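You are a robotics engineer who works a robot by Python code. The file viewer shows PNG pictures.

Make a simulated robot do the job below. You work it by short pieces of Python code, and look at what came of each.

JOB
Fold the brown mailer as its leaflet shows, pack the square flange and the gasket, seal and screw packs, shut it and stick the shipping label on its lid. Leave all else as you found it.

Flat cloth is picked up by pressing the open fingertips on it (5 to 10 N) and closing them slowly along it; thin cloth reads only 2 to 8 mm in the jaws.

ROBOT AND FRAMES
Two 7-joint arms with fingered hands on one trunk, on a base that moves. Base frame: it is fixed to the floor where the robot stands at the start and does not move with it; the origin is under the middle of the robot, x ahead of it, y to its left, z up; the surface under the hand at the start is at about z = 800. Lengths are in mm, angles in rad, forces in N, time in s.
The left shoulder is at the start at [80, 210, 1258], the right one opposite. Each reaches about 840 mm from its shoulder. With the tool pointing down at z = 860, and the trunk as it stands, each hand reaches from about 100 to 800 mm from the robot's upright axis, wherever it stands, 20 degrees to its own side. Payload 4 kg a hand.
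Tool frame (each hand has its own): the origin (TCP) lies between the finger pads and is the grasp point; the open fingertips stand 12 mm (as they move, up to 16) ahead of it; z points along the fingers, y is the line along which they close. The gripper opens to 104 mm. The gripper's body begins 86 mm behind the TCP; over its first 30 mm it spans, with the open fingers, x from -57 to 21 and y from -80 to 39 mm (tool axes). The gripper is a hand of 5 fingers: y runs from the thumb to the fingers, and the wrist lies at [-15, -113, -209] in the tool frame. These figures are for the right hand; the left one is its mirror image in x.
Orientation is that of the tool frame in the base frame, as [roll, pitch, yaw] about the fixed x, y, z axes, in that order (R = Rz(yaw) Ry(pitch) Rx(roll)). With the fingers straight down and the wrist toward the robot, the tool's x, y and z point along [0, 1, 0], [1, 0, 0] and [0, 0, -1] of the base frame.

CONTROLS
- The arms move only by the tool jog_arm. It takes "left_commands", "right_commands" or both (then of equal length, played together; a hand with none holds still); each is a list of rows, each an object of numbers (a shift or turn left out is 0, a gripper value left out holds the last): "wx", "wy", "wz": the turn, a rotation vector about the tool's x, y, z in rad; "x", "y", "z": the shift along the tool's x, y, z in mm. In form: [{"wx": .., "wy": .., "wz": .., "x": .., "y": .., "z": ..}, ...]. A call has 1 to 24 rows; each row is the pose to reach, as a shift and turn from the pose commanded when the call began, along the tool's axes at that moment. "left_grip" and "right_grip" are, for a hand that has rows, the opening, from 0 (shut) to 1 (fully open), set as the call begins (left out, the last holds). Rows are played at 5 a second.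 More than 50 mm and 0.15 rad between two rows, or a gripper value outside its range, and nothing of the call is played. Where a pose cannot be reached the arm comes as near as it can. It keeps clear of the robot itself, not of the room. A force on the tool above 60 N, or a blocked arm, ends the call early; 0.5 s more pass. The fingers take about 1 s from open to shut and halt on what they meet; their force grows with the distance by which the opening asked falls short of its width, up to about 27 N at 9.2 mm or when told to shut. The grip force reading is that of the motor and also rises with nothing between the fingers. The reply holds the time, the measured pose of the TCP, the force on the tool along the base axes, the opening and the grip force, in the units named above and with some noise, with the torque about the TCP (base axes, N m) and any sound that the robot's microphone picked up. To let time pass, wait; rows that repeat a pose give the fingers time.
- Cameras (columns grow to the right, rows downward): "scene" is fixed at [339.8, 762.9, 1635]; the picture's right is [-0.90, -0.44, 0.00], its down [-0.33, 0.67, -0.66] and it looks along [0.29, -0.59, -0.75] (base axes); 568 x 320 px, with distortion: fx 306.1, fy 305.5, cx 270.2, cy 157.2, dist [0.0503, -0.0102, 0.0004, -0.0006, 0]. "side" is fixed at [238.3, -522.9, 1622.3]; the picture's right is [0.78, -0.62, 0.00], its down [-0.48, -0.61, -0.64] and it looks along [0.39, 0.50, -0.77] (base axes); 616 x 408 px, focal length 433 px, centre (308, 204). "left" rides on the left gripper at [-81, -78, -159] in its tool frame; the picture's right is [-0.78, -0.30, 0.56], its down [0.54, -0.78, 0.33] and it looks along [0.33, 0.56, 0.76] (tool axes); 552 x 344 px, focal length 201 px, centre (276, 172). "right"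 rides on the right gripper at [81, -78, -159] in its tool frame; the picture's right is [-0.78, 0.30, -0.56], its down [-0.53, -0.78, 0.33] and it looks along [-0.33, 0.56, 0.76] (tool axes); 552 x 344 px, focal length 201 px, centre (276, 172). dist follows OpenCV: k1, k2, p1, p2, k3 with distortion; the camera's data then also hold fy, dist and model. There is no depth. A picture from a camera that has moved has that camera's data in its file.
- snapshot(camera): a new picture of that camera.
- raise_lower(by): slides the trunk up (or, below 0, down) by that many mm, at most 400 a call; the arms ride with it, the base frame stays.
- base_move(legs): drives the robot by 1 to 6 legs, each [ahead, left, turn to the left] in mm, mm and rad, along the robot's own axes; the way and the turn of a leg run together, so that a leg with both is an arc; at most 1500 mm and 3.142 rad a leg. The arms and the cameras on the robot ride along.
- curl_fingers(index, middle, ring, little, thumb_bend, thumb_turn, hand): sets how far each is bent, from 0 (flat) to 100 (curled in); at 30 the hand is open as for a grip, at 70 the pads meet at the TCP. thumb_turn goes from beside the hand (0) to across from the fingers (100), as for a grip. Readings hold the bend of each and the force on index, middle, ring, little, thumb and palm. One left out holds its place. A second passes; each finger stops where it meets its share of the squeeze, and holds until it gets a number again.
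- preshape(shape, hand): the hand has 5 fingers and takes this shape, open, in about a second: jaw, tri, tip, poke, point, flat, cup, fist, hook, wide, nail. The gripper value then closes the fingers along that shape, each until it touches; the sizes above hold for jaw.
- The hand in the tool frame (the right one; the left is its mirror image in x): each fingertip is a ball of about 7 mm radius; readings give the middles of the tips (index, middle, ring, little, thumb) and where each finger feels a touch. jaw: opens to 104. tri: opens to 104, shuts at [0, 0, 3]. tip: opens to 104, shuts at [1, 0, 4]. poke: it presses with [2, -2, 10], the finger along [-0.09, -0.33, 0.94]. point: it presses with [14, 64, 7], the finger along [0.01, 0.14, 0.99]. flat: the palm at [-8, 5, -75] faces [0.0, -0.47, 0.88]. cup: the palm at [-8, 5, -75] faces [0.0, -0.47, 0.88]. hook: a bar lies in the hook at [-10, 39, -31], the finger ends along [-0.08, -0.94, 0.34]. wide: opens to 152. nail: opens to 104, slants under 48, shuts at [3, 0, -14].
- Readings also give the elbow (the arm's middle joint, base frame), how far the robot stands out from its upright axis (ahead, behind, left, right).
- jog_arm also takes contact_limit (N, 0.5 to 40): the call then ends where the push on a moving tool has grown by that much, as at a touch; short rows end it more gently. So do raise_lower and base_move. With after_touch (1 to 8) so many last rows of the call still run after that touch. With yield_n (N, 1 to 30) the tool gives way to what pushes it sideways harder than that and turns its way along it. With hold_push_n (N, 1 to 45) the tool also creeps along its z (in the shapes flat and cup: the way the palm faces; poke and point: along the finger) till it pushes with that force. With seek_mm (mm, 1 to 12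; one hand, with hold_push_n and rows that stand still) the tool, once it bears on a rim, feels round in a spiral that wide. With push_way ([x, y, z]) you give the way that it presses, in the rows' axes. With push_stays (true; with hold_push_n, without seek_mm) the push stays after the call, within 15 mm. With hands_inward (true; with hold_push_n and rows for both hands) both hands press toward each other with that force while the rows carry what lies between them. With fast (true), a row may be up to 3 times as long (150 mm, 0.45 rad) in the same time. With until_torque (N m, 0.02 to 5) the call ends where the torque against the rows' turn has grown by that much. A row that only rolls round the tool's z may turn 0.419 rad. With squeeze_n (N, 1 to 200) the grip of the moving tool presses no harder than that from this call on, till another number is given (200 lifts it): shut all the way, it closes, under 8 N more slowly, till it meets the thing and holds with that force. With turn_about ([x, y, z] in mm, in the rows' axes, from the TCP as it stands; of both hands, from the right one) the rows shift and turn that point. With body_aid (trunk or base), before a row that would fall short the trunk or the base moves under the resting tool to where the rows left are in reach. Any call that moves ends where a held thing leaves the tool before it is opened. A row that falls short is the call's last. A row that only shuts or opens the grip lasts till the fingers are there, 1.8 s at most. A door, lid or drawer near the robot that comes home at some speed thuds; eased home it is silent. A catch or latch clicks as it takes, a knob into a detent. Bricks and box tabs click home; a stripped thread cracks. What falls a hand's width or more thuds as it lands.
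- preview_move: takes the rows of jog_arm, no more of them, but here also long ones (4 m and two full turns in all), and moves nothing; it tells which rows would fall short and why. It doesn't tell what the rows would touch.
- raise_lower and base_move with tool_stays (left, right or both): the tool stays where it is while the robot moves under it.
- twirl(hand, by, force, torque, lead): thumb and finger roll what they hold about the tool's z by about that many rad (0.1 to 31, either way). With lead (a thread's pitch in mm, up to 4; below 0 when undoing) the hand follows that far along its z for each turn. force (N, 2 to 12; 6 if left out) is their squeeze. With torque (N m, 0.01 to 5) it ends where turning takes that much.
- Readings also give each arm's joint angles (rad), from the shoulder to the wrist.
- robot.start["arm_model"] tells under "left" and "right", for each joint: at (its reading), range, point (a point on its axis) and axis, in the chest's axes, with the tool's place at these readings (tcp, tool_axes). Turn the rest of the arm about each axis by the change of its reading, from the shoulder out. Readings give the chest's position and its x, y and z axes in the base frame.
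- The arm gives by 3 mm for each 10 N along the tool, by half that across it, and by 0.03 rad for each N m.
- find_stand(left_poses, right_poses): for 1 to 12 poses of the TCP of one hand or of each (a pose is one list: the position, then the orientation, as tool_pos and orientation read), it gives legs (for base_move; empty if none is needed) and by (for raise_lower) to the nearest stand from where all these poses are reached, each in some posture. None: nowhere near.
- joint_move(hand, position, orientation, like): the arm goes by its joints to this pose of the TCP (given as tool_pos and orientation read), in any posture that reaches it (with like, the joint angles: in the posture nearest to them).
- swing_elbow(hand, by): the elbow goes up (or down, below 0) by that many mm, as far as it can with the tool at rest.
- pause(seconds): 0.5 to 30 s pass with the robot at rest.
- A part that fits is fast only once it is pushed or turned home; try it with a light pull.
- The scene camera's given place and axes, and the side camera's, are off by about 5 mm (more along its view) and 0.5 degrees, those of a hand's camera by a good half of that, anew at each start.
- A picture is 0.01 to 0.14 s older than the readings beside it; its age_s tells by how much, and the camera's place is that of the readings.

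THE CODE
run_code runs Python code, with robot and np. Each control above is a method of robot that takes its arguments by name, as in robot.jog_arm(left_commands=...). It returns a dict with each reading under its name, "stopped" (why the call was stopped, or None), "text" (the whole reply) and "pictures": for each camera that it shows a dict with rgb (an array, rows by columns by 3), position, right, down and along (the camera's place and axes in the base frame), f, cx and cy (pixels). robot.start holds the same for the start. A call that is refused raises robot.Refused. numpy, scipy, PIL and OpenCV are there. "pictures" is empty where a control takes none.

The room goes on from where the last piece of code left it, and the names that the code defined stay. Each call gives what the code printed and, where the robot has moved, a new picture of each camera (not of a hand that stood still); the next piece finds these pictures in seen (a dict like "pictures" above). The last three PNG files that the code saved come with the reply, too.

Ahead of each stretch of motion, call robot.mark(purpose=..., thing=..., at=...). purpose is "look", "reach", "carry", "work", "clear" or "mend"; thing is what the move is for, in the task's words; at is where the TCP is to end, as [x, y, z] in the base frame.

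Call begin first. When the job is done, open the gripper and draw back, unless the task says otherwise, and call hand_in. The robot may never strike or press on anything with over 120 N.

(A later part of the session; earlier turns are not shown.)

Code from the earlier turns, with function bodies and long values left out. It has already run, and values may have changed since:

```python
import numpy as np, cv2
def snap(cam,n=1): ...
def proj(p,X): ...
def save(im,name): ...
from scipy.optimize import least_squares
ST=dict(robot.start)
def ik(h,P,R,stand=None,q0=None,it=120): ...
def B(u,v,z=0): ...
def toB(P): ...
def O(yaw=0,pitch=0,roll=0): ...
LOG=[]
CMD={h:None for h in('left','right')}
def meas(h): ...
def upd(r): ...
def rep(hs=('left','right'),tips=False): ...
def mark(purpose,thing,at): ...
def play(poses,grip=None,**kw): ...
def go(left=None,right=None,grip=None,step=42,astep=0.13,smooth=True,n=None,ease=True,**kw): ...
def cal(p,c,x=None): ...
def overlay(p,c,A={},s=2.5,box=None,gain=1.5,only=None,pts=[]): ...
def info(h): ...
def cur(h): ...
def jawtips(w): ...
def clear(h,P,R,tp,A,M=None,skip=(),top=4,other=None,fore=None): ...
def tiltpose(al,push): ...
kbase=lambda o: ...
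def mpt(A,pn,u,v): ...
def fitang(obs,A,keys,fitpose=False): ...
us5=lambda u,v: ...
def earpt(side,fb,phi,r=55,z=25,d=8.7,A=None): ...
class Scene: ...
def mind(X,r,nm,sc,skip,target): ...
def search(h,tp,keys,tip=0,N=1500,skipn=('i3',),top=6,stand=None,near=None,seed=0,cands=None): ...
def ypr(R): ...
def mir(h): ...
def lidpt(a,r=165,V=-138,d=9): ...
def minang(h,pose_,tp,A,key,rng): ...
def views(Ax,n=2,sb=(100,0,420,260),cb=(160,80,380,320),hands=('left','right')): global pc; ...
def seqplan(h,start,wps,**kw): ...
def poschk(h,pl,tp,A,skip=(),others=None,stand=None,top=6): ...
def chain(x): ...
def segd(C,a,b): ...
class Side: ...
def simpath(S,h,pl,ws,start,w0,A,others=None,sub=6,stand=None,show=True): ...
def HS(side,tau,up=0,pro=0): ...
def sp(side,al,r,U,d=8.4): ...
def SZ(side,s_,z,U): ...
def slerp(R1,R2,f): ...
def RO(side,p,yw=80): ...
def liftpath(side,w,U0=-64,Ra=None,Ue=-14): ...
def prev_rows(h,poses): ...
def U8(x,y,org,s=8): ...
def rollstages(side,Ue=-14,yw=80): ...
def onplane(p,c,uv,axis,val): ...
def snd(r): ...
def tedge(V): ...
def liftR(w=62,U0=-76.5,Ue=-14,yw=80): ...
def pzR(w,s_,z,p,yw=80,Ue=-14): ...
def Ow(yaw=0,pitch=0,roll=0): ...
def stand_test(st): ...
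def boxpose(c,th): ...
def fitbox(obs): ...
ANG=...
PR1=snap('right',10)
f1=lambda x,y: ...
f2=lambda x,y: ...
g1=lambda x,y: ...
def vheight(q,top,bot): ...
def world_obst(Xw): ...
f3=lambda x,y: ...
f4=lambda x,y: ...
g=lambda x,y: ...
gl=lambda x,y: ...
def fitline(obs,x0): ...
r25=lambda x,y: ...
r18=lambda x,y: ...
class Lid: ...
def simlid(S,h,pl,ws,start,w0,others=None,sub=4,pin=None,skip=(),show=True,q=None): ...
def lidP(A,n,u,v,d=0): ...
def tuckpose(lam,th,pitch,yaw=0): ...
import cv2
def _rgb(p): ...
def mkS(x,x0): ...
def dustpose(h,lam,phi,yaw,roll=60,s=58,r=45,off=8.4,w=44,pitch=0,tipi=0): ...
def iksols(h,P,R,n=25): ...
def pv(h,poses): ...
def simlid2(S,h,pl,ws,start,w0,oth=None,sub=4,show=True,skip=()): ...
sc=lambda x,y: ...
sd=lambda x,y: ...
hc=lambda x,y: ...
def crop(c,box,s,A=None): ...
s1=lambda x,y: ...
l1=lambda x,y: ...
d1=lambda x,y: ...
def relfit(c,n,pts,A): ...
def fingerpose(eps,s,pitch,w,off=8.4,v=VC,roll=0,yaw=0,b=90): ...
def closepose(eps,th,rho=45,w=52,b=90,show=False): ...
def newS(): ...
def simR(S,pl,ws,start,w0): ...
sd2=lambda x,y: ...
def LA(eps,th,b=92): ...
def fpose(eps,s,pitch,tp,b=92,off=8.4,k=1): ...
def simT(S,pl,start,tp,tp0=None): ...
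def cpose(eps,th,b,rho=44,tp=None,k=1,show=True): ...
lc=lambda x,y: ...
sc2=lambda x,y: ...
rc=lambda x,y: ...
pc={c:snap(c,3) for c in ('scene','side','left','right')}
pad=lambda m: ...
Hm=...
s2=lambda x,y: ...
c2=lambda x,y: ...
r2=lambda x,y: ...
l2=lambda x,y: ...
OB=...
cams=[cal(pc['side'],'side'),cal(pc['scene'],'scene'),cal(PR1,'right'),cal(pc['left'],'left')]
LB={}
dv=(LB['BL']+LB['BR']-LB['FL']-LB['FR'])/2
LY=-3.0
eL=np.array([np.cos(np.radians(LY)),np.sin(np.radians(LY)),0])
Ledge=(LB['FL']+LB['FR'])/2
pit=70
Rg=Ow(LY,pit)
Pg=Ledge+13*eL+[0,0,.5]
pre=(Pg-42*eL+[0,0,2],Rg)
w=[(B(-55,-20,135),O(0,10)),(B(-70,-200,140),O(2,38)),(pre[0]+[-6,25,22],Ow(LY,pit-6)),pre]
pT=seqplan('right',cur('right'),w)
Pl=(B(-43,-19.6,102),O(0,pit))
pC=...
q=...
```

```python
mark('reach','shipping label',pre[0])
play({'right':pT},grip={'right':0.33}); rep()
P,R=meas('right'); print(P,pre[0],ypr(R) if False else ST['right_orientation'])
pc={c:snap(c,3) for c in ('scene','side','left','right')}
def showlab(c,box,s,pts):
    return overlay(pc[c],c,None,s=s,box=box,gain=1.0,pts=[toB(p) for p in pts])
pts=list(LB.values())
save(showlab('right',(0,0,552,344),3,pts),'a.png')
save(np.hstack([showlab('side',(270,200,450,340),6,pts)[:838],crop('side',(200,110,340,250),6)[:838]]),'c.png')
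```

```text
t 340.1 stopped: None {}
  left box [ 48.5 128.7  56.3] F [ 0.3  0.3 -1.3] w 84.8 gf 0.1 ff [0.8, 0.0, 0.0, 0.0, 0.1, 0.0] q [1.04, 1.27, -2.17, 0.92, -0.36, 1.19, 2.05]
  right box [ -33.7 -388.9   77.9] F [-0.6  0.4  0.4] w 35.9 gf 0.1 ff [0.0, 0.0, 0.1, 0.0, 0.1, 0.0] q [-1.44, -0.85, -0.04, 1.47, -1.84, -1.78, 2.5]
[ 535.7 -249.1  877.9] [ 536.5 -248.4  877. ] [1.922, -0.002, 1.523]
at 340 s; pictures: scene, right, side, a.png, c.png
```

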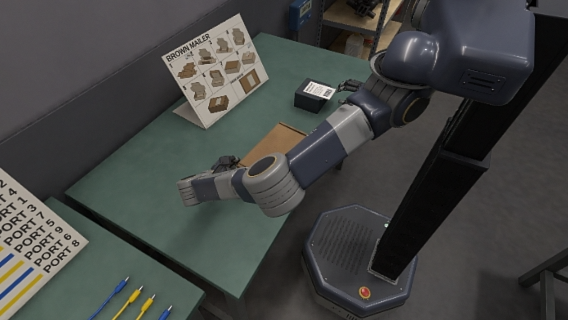

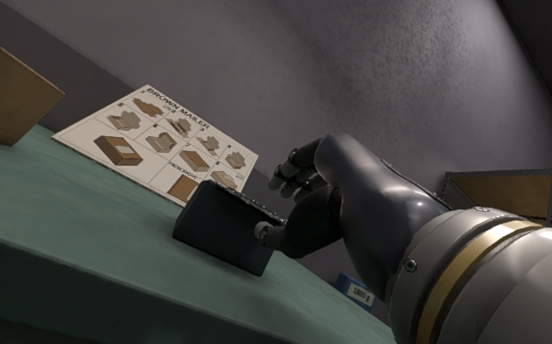

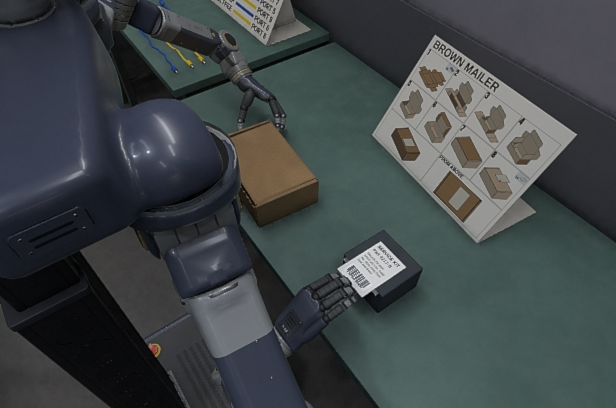

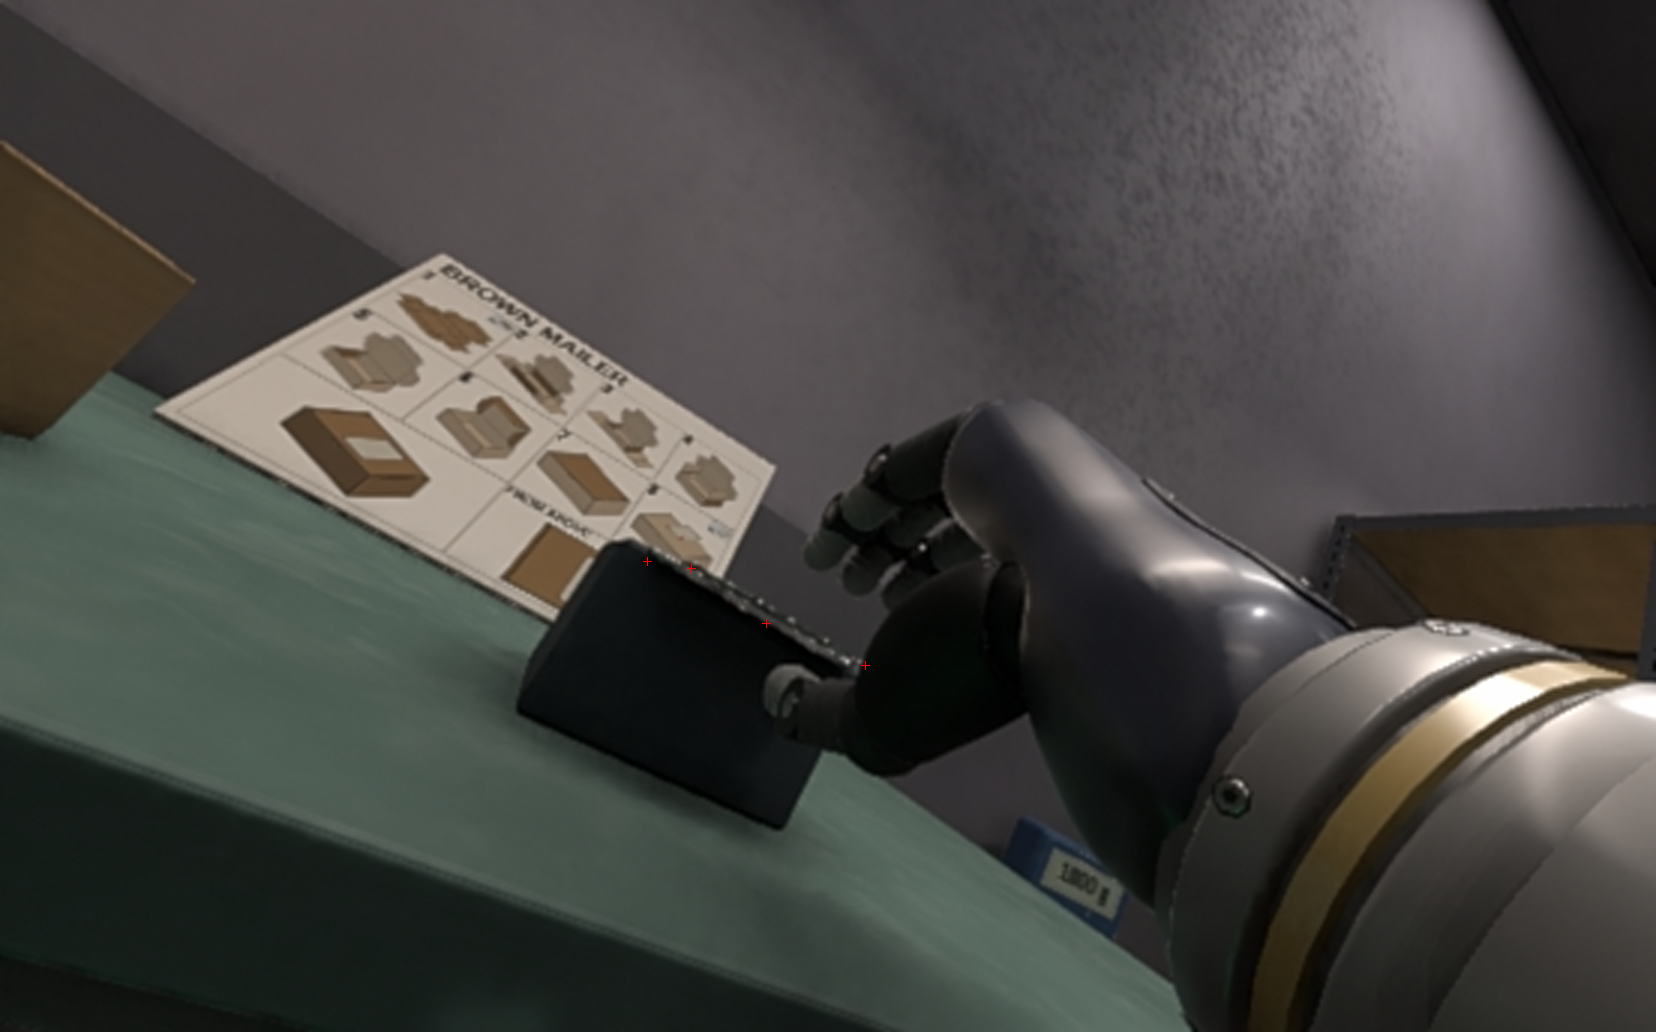

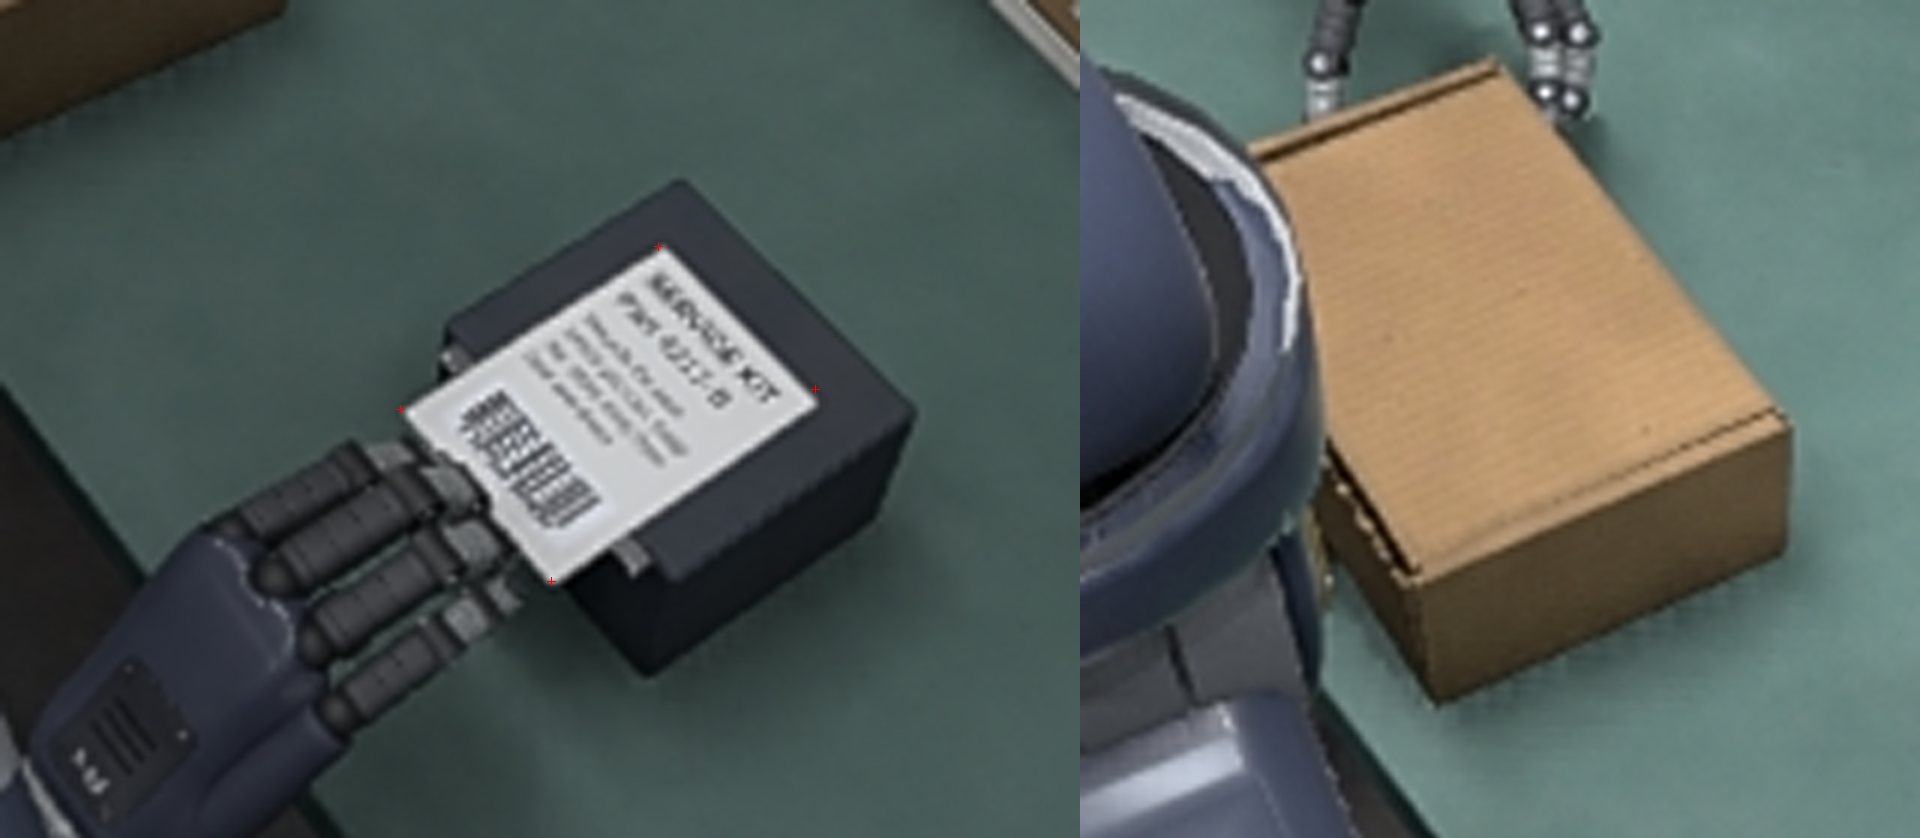

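```python
Pg=Ledge+13*eL+[0,0,.8]
mark('reach','shipping label',Pg)
go(right=[(Pg,Rg)],step=20); rep(('right',)); print(meas('right')[0],Pg)
r=upd(robot.jog_arm(right_commands=[{}],right_grip=0.0,squeeze_n=8)); CMD['right']=None
rep(('right',),tips=True); info('right'); print(meas('right')[0])
pc={c:snap(c,3) for c in ('scene','side','left','right')}
save(overlay(pc['right'],'right',None,s=6,box=(150,120,380,290),gain=2.2,pts=[toB(p) for p in pts]),'a.png')
save(np.hstack([showlab('side',(300,210,440,330),7,pts)[:838],showlab('scene',(280,60,370,130),12,pts)[:838]]),'c.png')
```

```text
t 342.1 stopped: None {}
  right box [  10.  -384.2   75. ] F [-0.2  0.6  0.1] w 35.9 gf 0.1 ff [0.0, 0.1, 0.1, 0.0, 0.1, 0.0] q [-1.51, -0.82, 0.1, 1.46, -1.8, -1.68, 2.52]
[ 579.6 -251.1  875. ] [ 578.4 -250.6  875.3]
t 344.4 stopped: None {}
  right box [  10.5 -384.3   75.1] F [2.1 1.3 1. ] w 3.9 gf 8.5 ff [3.5, 1.6, 1.0, 0.0, 5.1, 0.0] q [-1.51, -0.82, 0.1, 1.46, -1.8, -1.68, 2.52]
    tips tool [[6.2, 7.9, 3.2], [-11.2, 8.9, 2.4], [-27.2, 8.8, -0.1], [-42.9, 6.2, -11.9], [-0.2, -5.1, 2.0]] 
    tips box [[15.5, -377.6, 81.4], [16.9, -395.0, 82.6], [16.1, -411.1, 83.3], [5.8, -428.0, 84.9], [10.6, -384.5, 69.6]]
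  right thumb/index [  10.6 -384.5   69.6] [  15.5 -377.6   81.4] F [0.1 0.2 0.8] ff [3.5, 1.6, 1.0, 0.0, 5.1, 0.0] touch [[5.4, 2.5, 4.4], [-11.8, 2.9, 5.0], [-27.3, 2.8, 2.3], None, [0.0, 0.6, 0.6]]
[ 580.  -251.3  875.1]
at 344 s; pictures: scene, right, side, a.png
```

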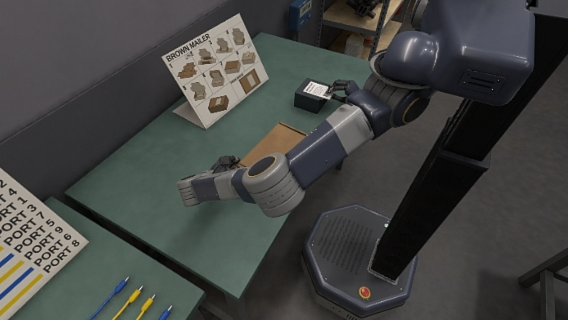

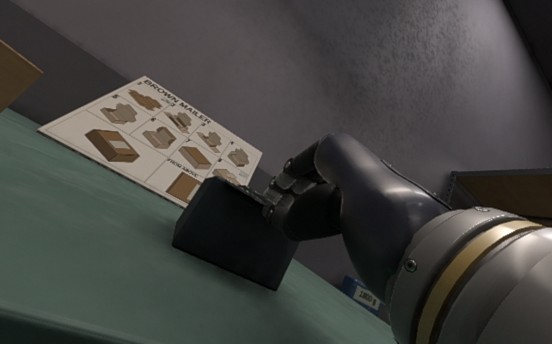

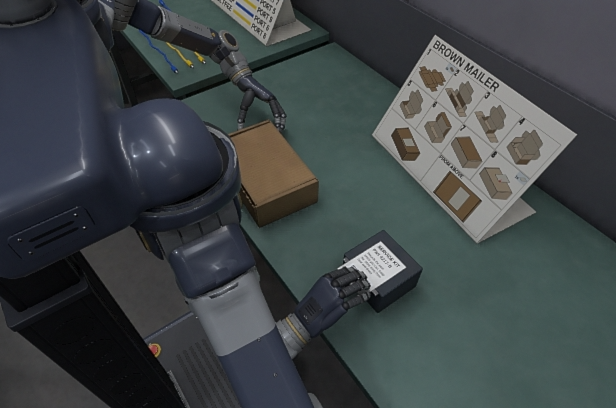

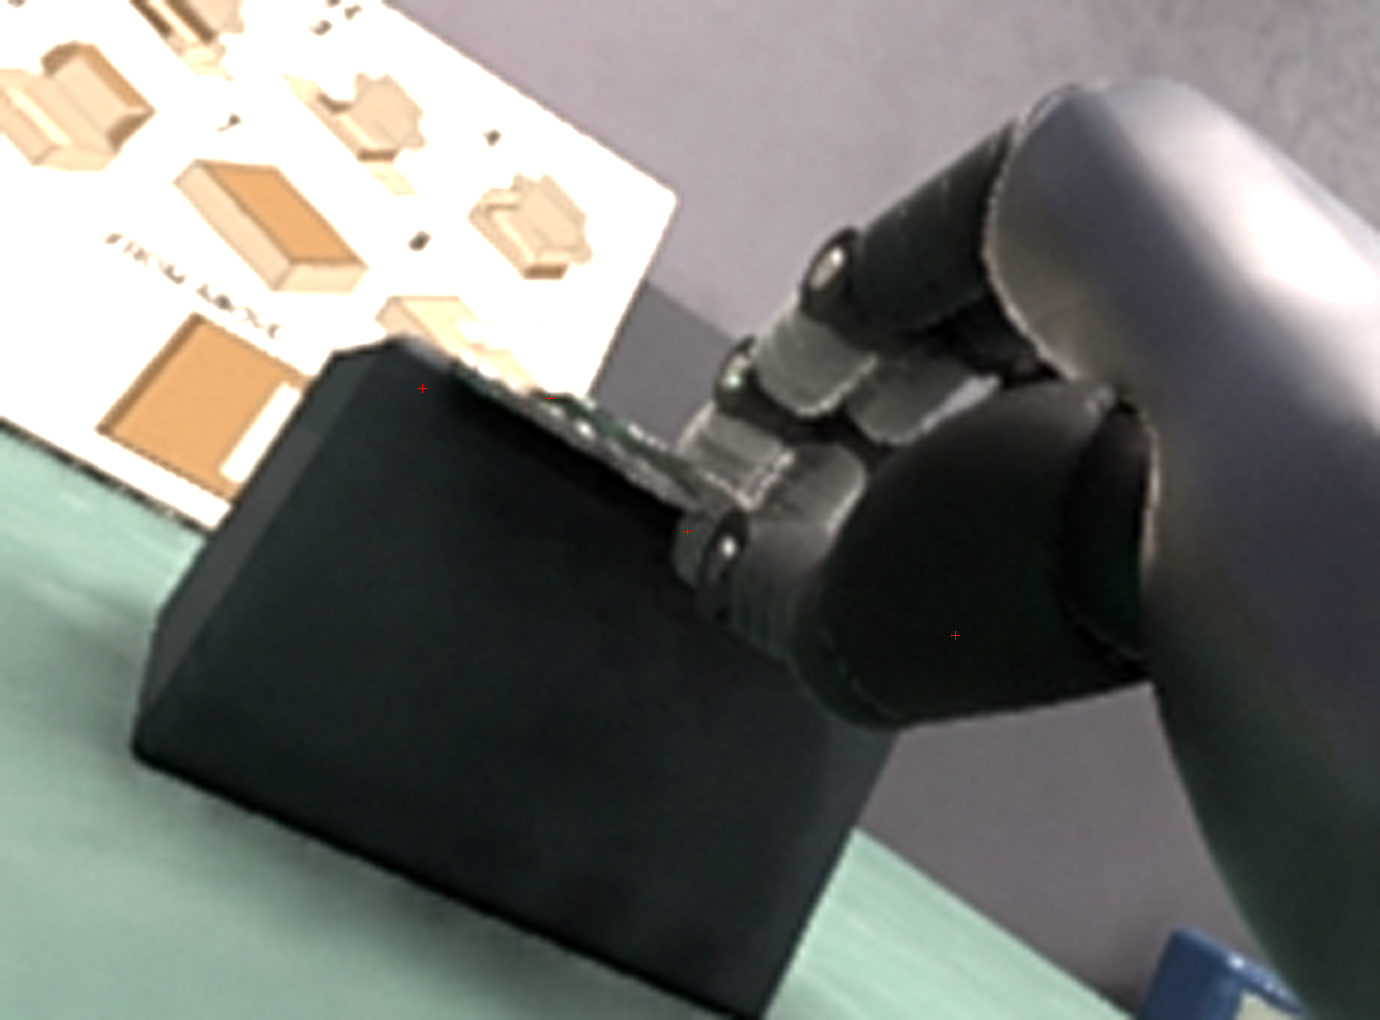

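```python
P0,R0c=meas('right'); CMD['right']=(P0,R0c)
pl=[(P0+eL*x+[0,0,z],R0c) for x,z in((.7,4),(2.5,11),(5,19),(7,25))]
mark('carry','shipping label',pl[-1][0])
play({'right':pl}); print(ST['stopped']); rep(('right',)); info('right'); print([l for l in LOG[-1]['text'].split('\n') if 'sound' in l or 'hear' in l])
pc={c:snap(c,3) for c in ('scene','side','left','right')}
save(overlay(pc['right'],'right',None,s=6,box=(150,120,380,290),gain=2.2,pts=[toB(p) for p in pts]),'a.png')
save(np.hstack([showlab('side',(300,210,440,330),7,pts)[:838],showlab('left',(345,20,465,110),9.33,pts)[:838]]),'b.png')
```

```text
stopped in row 4 (right hand): the held thing left the tool; the commanded pose is now the measured one
t 346.1 stopped: stopped in row 4 (right hand): the held thing left the tool; the commanded pose is now the measured one {}
  right box [  15.8 -383.6   93.9] F [-3.  -0.9 -8.1] w 1.8 gf 8.0 ff [0.0, 0.0, 0.1, 0.0, 11.0, 0.0] q [-1.51, -0.87, 0.12, 1.56, -1.79, -1.64, 2.47]
  right thumb/index [  16.  -383.8   81.3] [  18.1 -377.9   97.1] F [-3.  -0.9 -8.1] ff [0.0, 0.0, 0.1, 0.0, 11.0, 0.0] touch [None, None, None, None, [-5.1, -14.1, 12.6]]
[]
at 346 s; pictures: scene, right, side, a.png
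```

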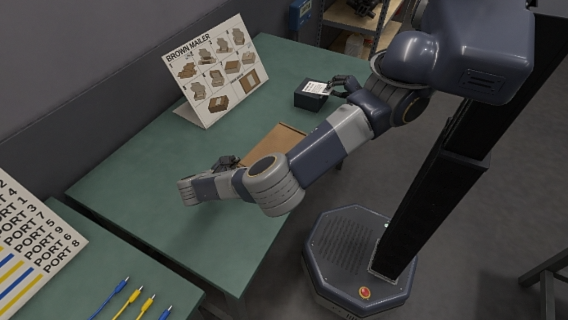

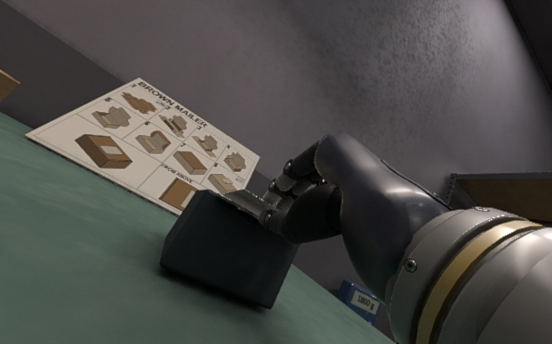

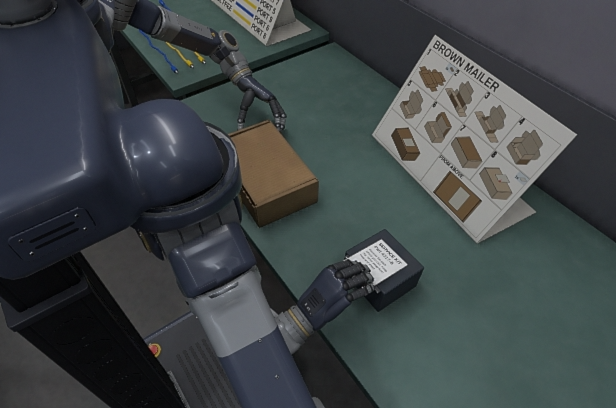

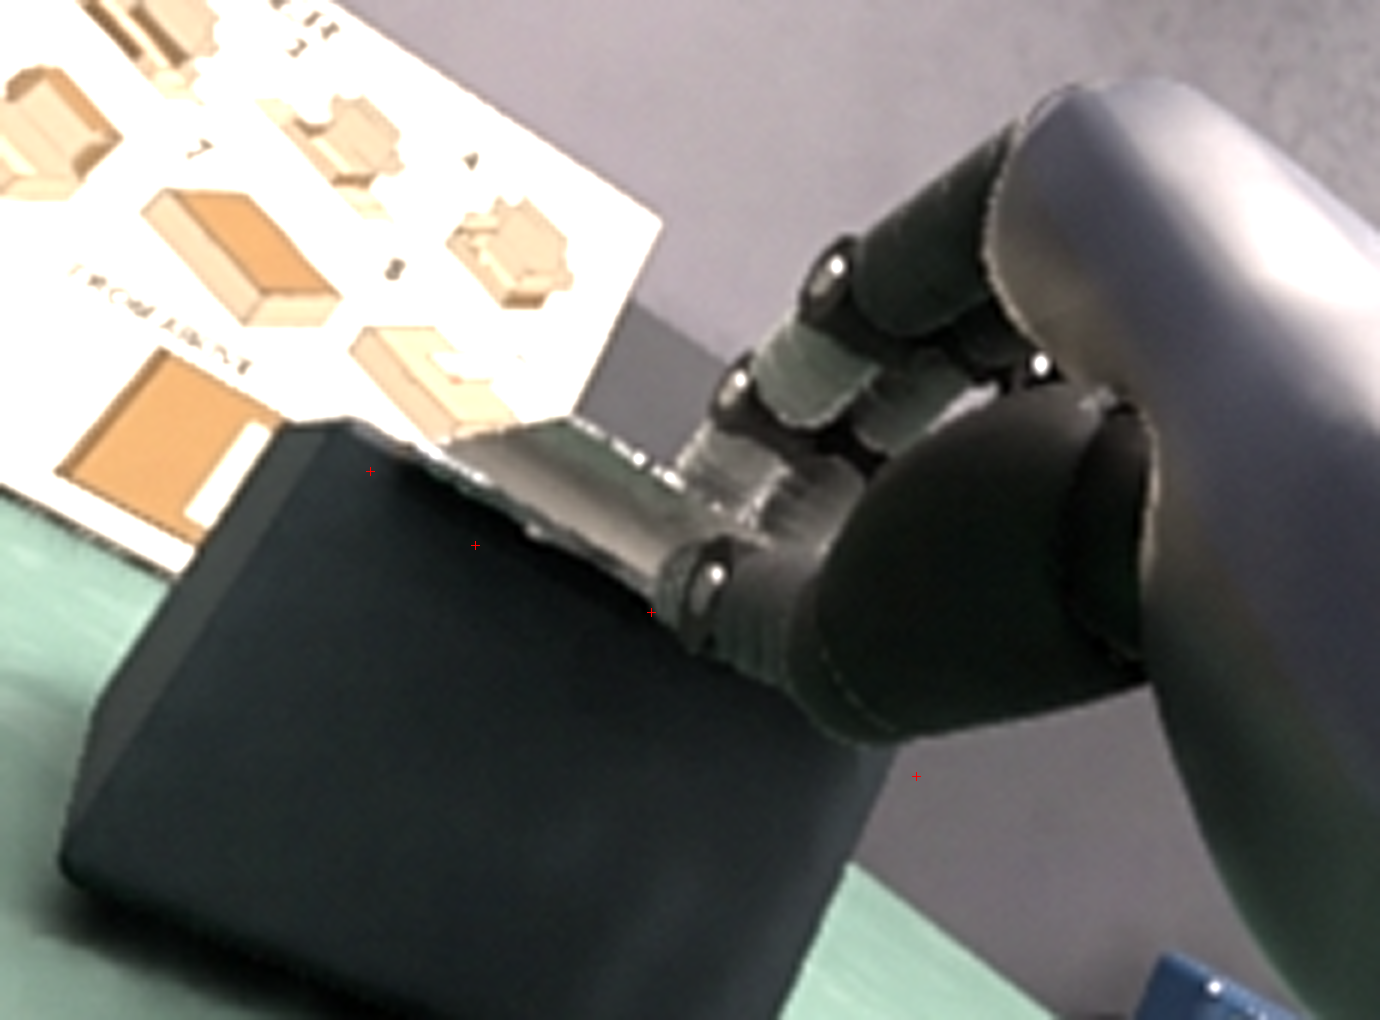

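```python
print(ST['right_fingertips'],meas('right')[0])
P1,R1=meas('right')
pl=[(P1+(P0-P1)*f+[0,0,-1.0*f],R0c) for f in (.1,.25,.4,.55,.7,.85,1)]
CMD['right']=(P1,R1)
mark('mend','label dispenser',pl[-1][0])
play({'right':pl}); print(ST['stopped']); upd(robot.pause(seconds=0.5)); rep(('right',),tips=True); info('right'); print(meas('right')[0])
pc={c:snap(c,3) for c in ('scene','side','left','right')}
save(overlay(pc['right'],'right',None,s=6,box=(150,120,380,290),gain=2.2,pts=[toB(p) for p in pts]),'a.png')
save(np.hstack([showlab('side',(300,210,440,330),7,pts)[:838],showlab('left',(345,20,465,110),9.33,pts)[:838]])[:,:1900],'d.png')
```

```text
[[5.5, 4.0, 1.5], [-10.2, 5.9, 2.5], [-26.8, 5.6, 0.4], [-42.9, 6.2, -11.9], [-0.2, -11.7, 4.6]] [ 585.4 -251.4  893.9]
None
t 348.4 stopped: None {}
  right box [  10.1 -383.3   77.2] F [-0.8  0.3  0.9] w 1.8 gf 7.7 ff [4.1, 0.6, 2.4, 0.0, 5.9, 0.0] q [-1.51, -0.83, 0.11, 1.46, -1.81, -1.67, 2.52]
    tips tool [[5.8, 6.7, 2.7], [-10.2, 5.9, 2.5], [-28.0, 3.5, -0.1], [-42.9, 6.2, -11.9], [0.4, -5.9, 2.5]] 
    tips box [[14.3, -377.0, 82.6], [15.5, -393.0, 81.9], [14.0, -411.0, 80.6], [5.4, -426.9, 87.2], [10.4, -382.9, 70.8]]
  right thumb/index [  10.4 -382.9   70.8] [  14.3 -377.    82.6] F [-0.6  0.   1. ] ff [4.1, 0.6, 2.4, 0.0, 5.9, 0.0] touch [[6.5, 1.0, 4.1], [-11.2, 0.7, 5.4], [-27.7, -1.8, 2.3], None, [-0.2, -2.2, -0.4]]
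[ 579.8 -250.2  877.2]
at 348 s; pictures: scene, right, side, a.png, d.png
```

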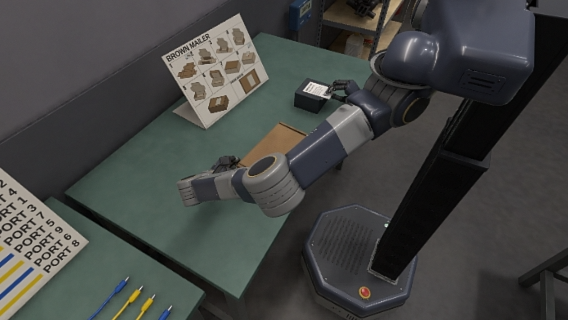

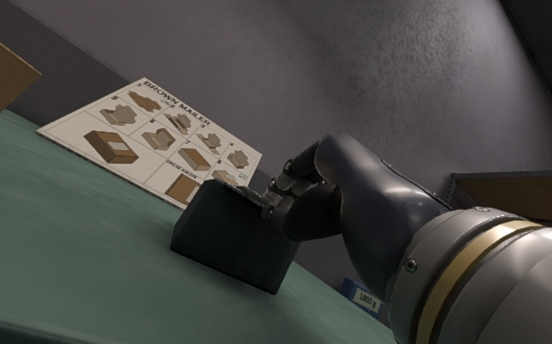

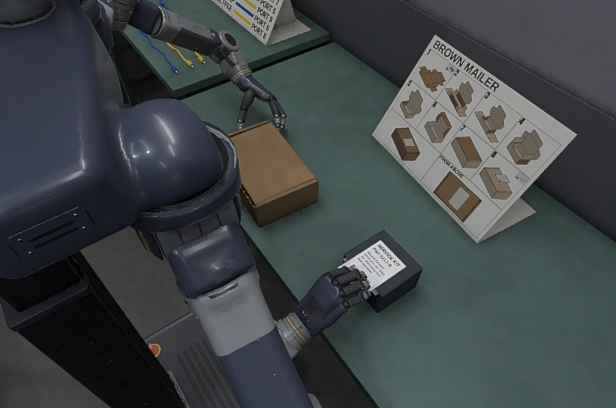

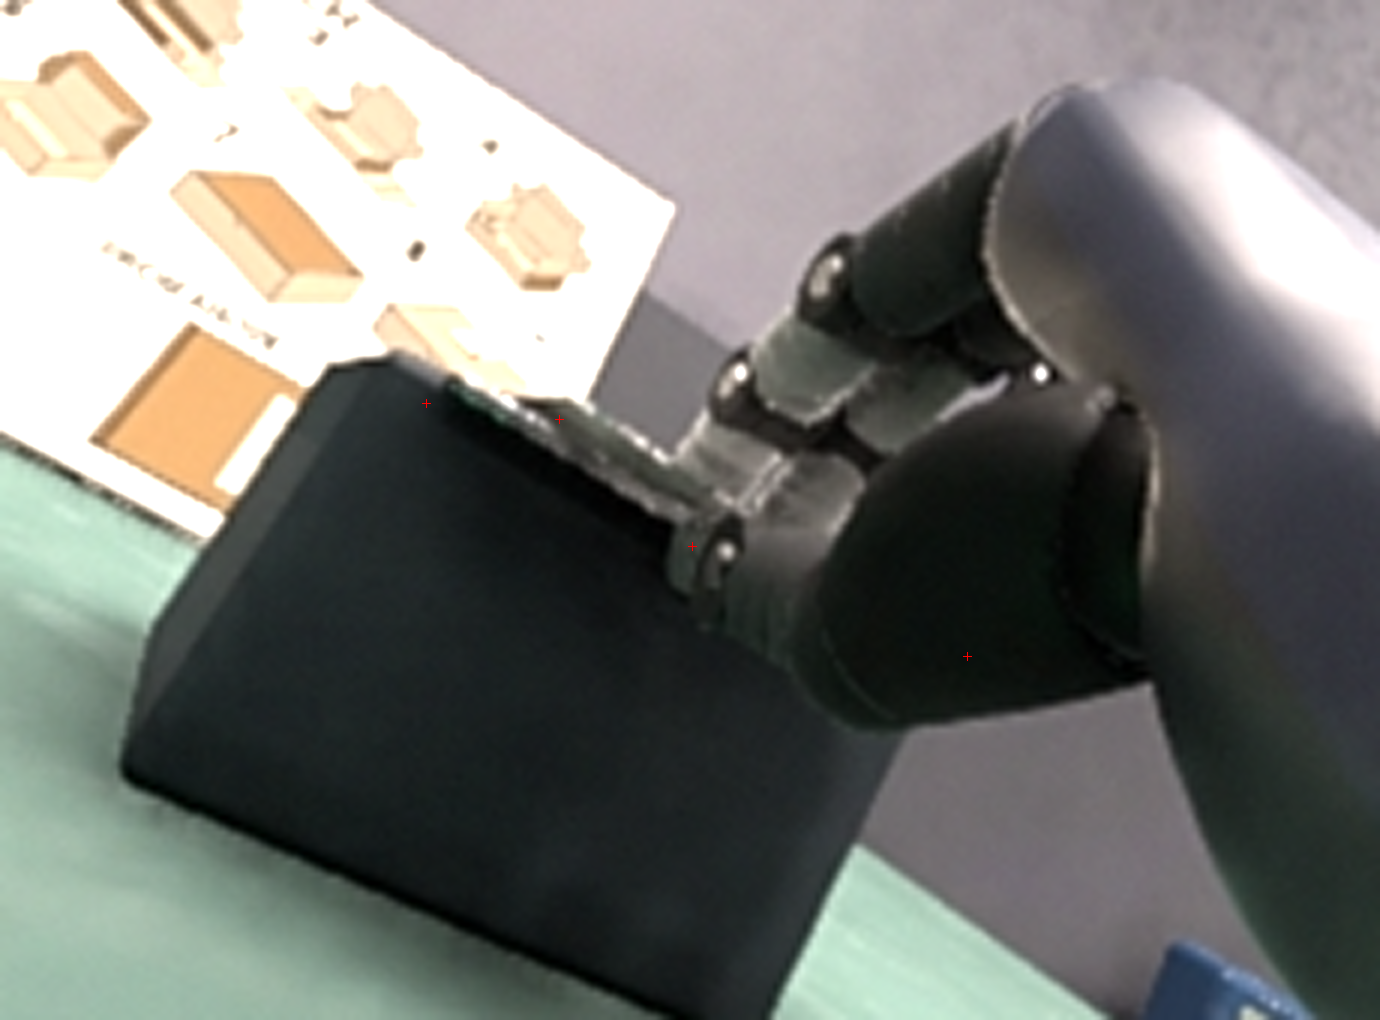

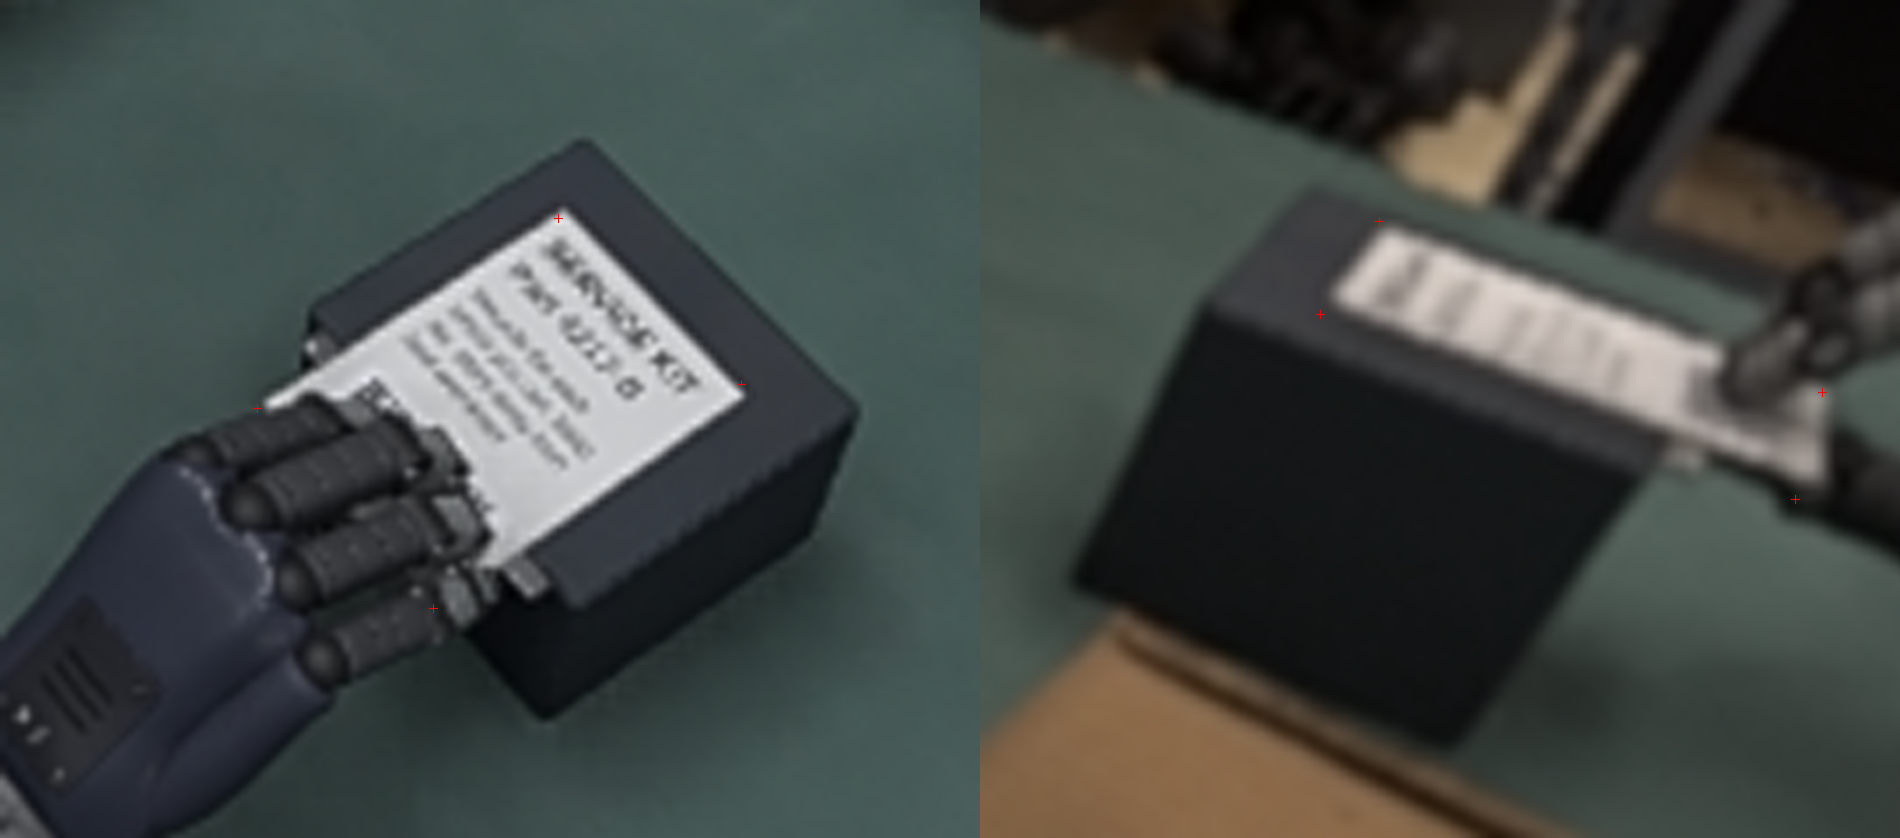

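```python
P0,R0c=meas('right'); CMD['right']=(P0,R0c)
pl=[(P0+eL*x+[0,0,z],R0c) for x,z in((-3,1),(-5,4),(-6,11),(-6,21),(-5,30))]
mark('carry','shipping label',pl[-1][0])
play({'right':pl}); print(ST['stopped']); rep(('right',),tips=True); info('right'); print(meas('right')[0])
pc={c:snap(c,3) for c in ('scene','side','left','right')}
save(overlay(pc['right'],'right',None,s=6,box=(150,120,380,290),gain=2.2,pts=[toB(p) for p in pts]),'a.png')
save(np.hstack([showlab('side',(300,210,440,330),7,pts)[:838],showlab('left',(345,20,465,110),9.33,pts)[:838]])[:,:1900],'d.png')
```

```text
None
t 349.8 stopped: None {}
  right box [   5.7 -384.5  108.6] F [ 0.3  0.  -0.2] w 2.2 gf 8.3 ff [4.2, 0.0, 1.0, 0.0, 5.0, 0.0] q [-1.49, -0.91, 0.09, 1.6, -1.82, -1.66, 2.46]
    tips tool [[5.2, 6.0, 3.4], [-10.2, 5.9, 2.5], [-28.1, 2.5, -0.2], [-42.9, 6.2, -11.9], [0.4, -5.9, 2.5]] 
    tips box [[10.4, -378.8, 113.1], [11.1, -394.2, 113.3], [9.2, -412.3, 111.1], [0.9, -428.0, 118.6], [6.0, -384.0, 102.2]]
  right thumb/index [   6.  -384.   102.2] [  10.4 -378.8  113.1] F [ 0.3  0.  -0.2] ff [4.2, 0.0, 1.0, 0.0, 5.0, 0.0] touch [[6.6, 1.3, 2.6], None, [-26.9, -2.5, -0.2], None, [0.4, -0.2, 2.2]]
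[ 575.3 -250.7  908.6]
at 350 s; pictures: scene, right, side, a.png, d.png
```

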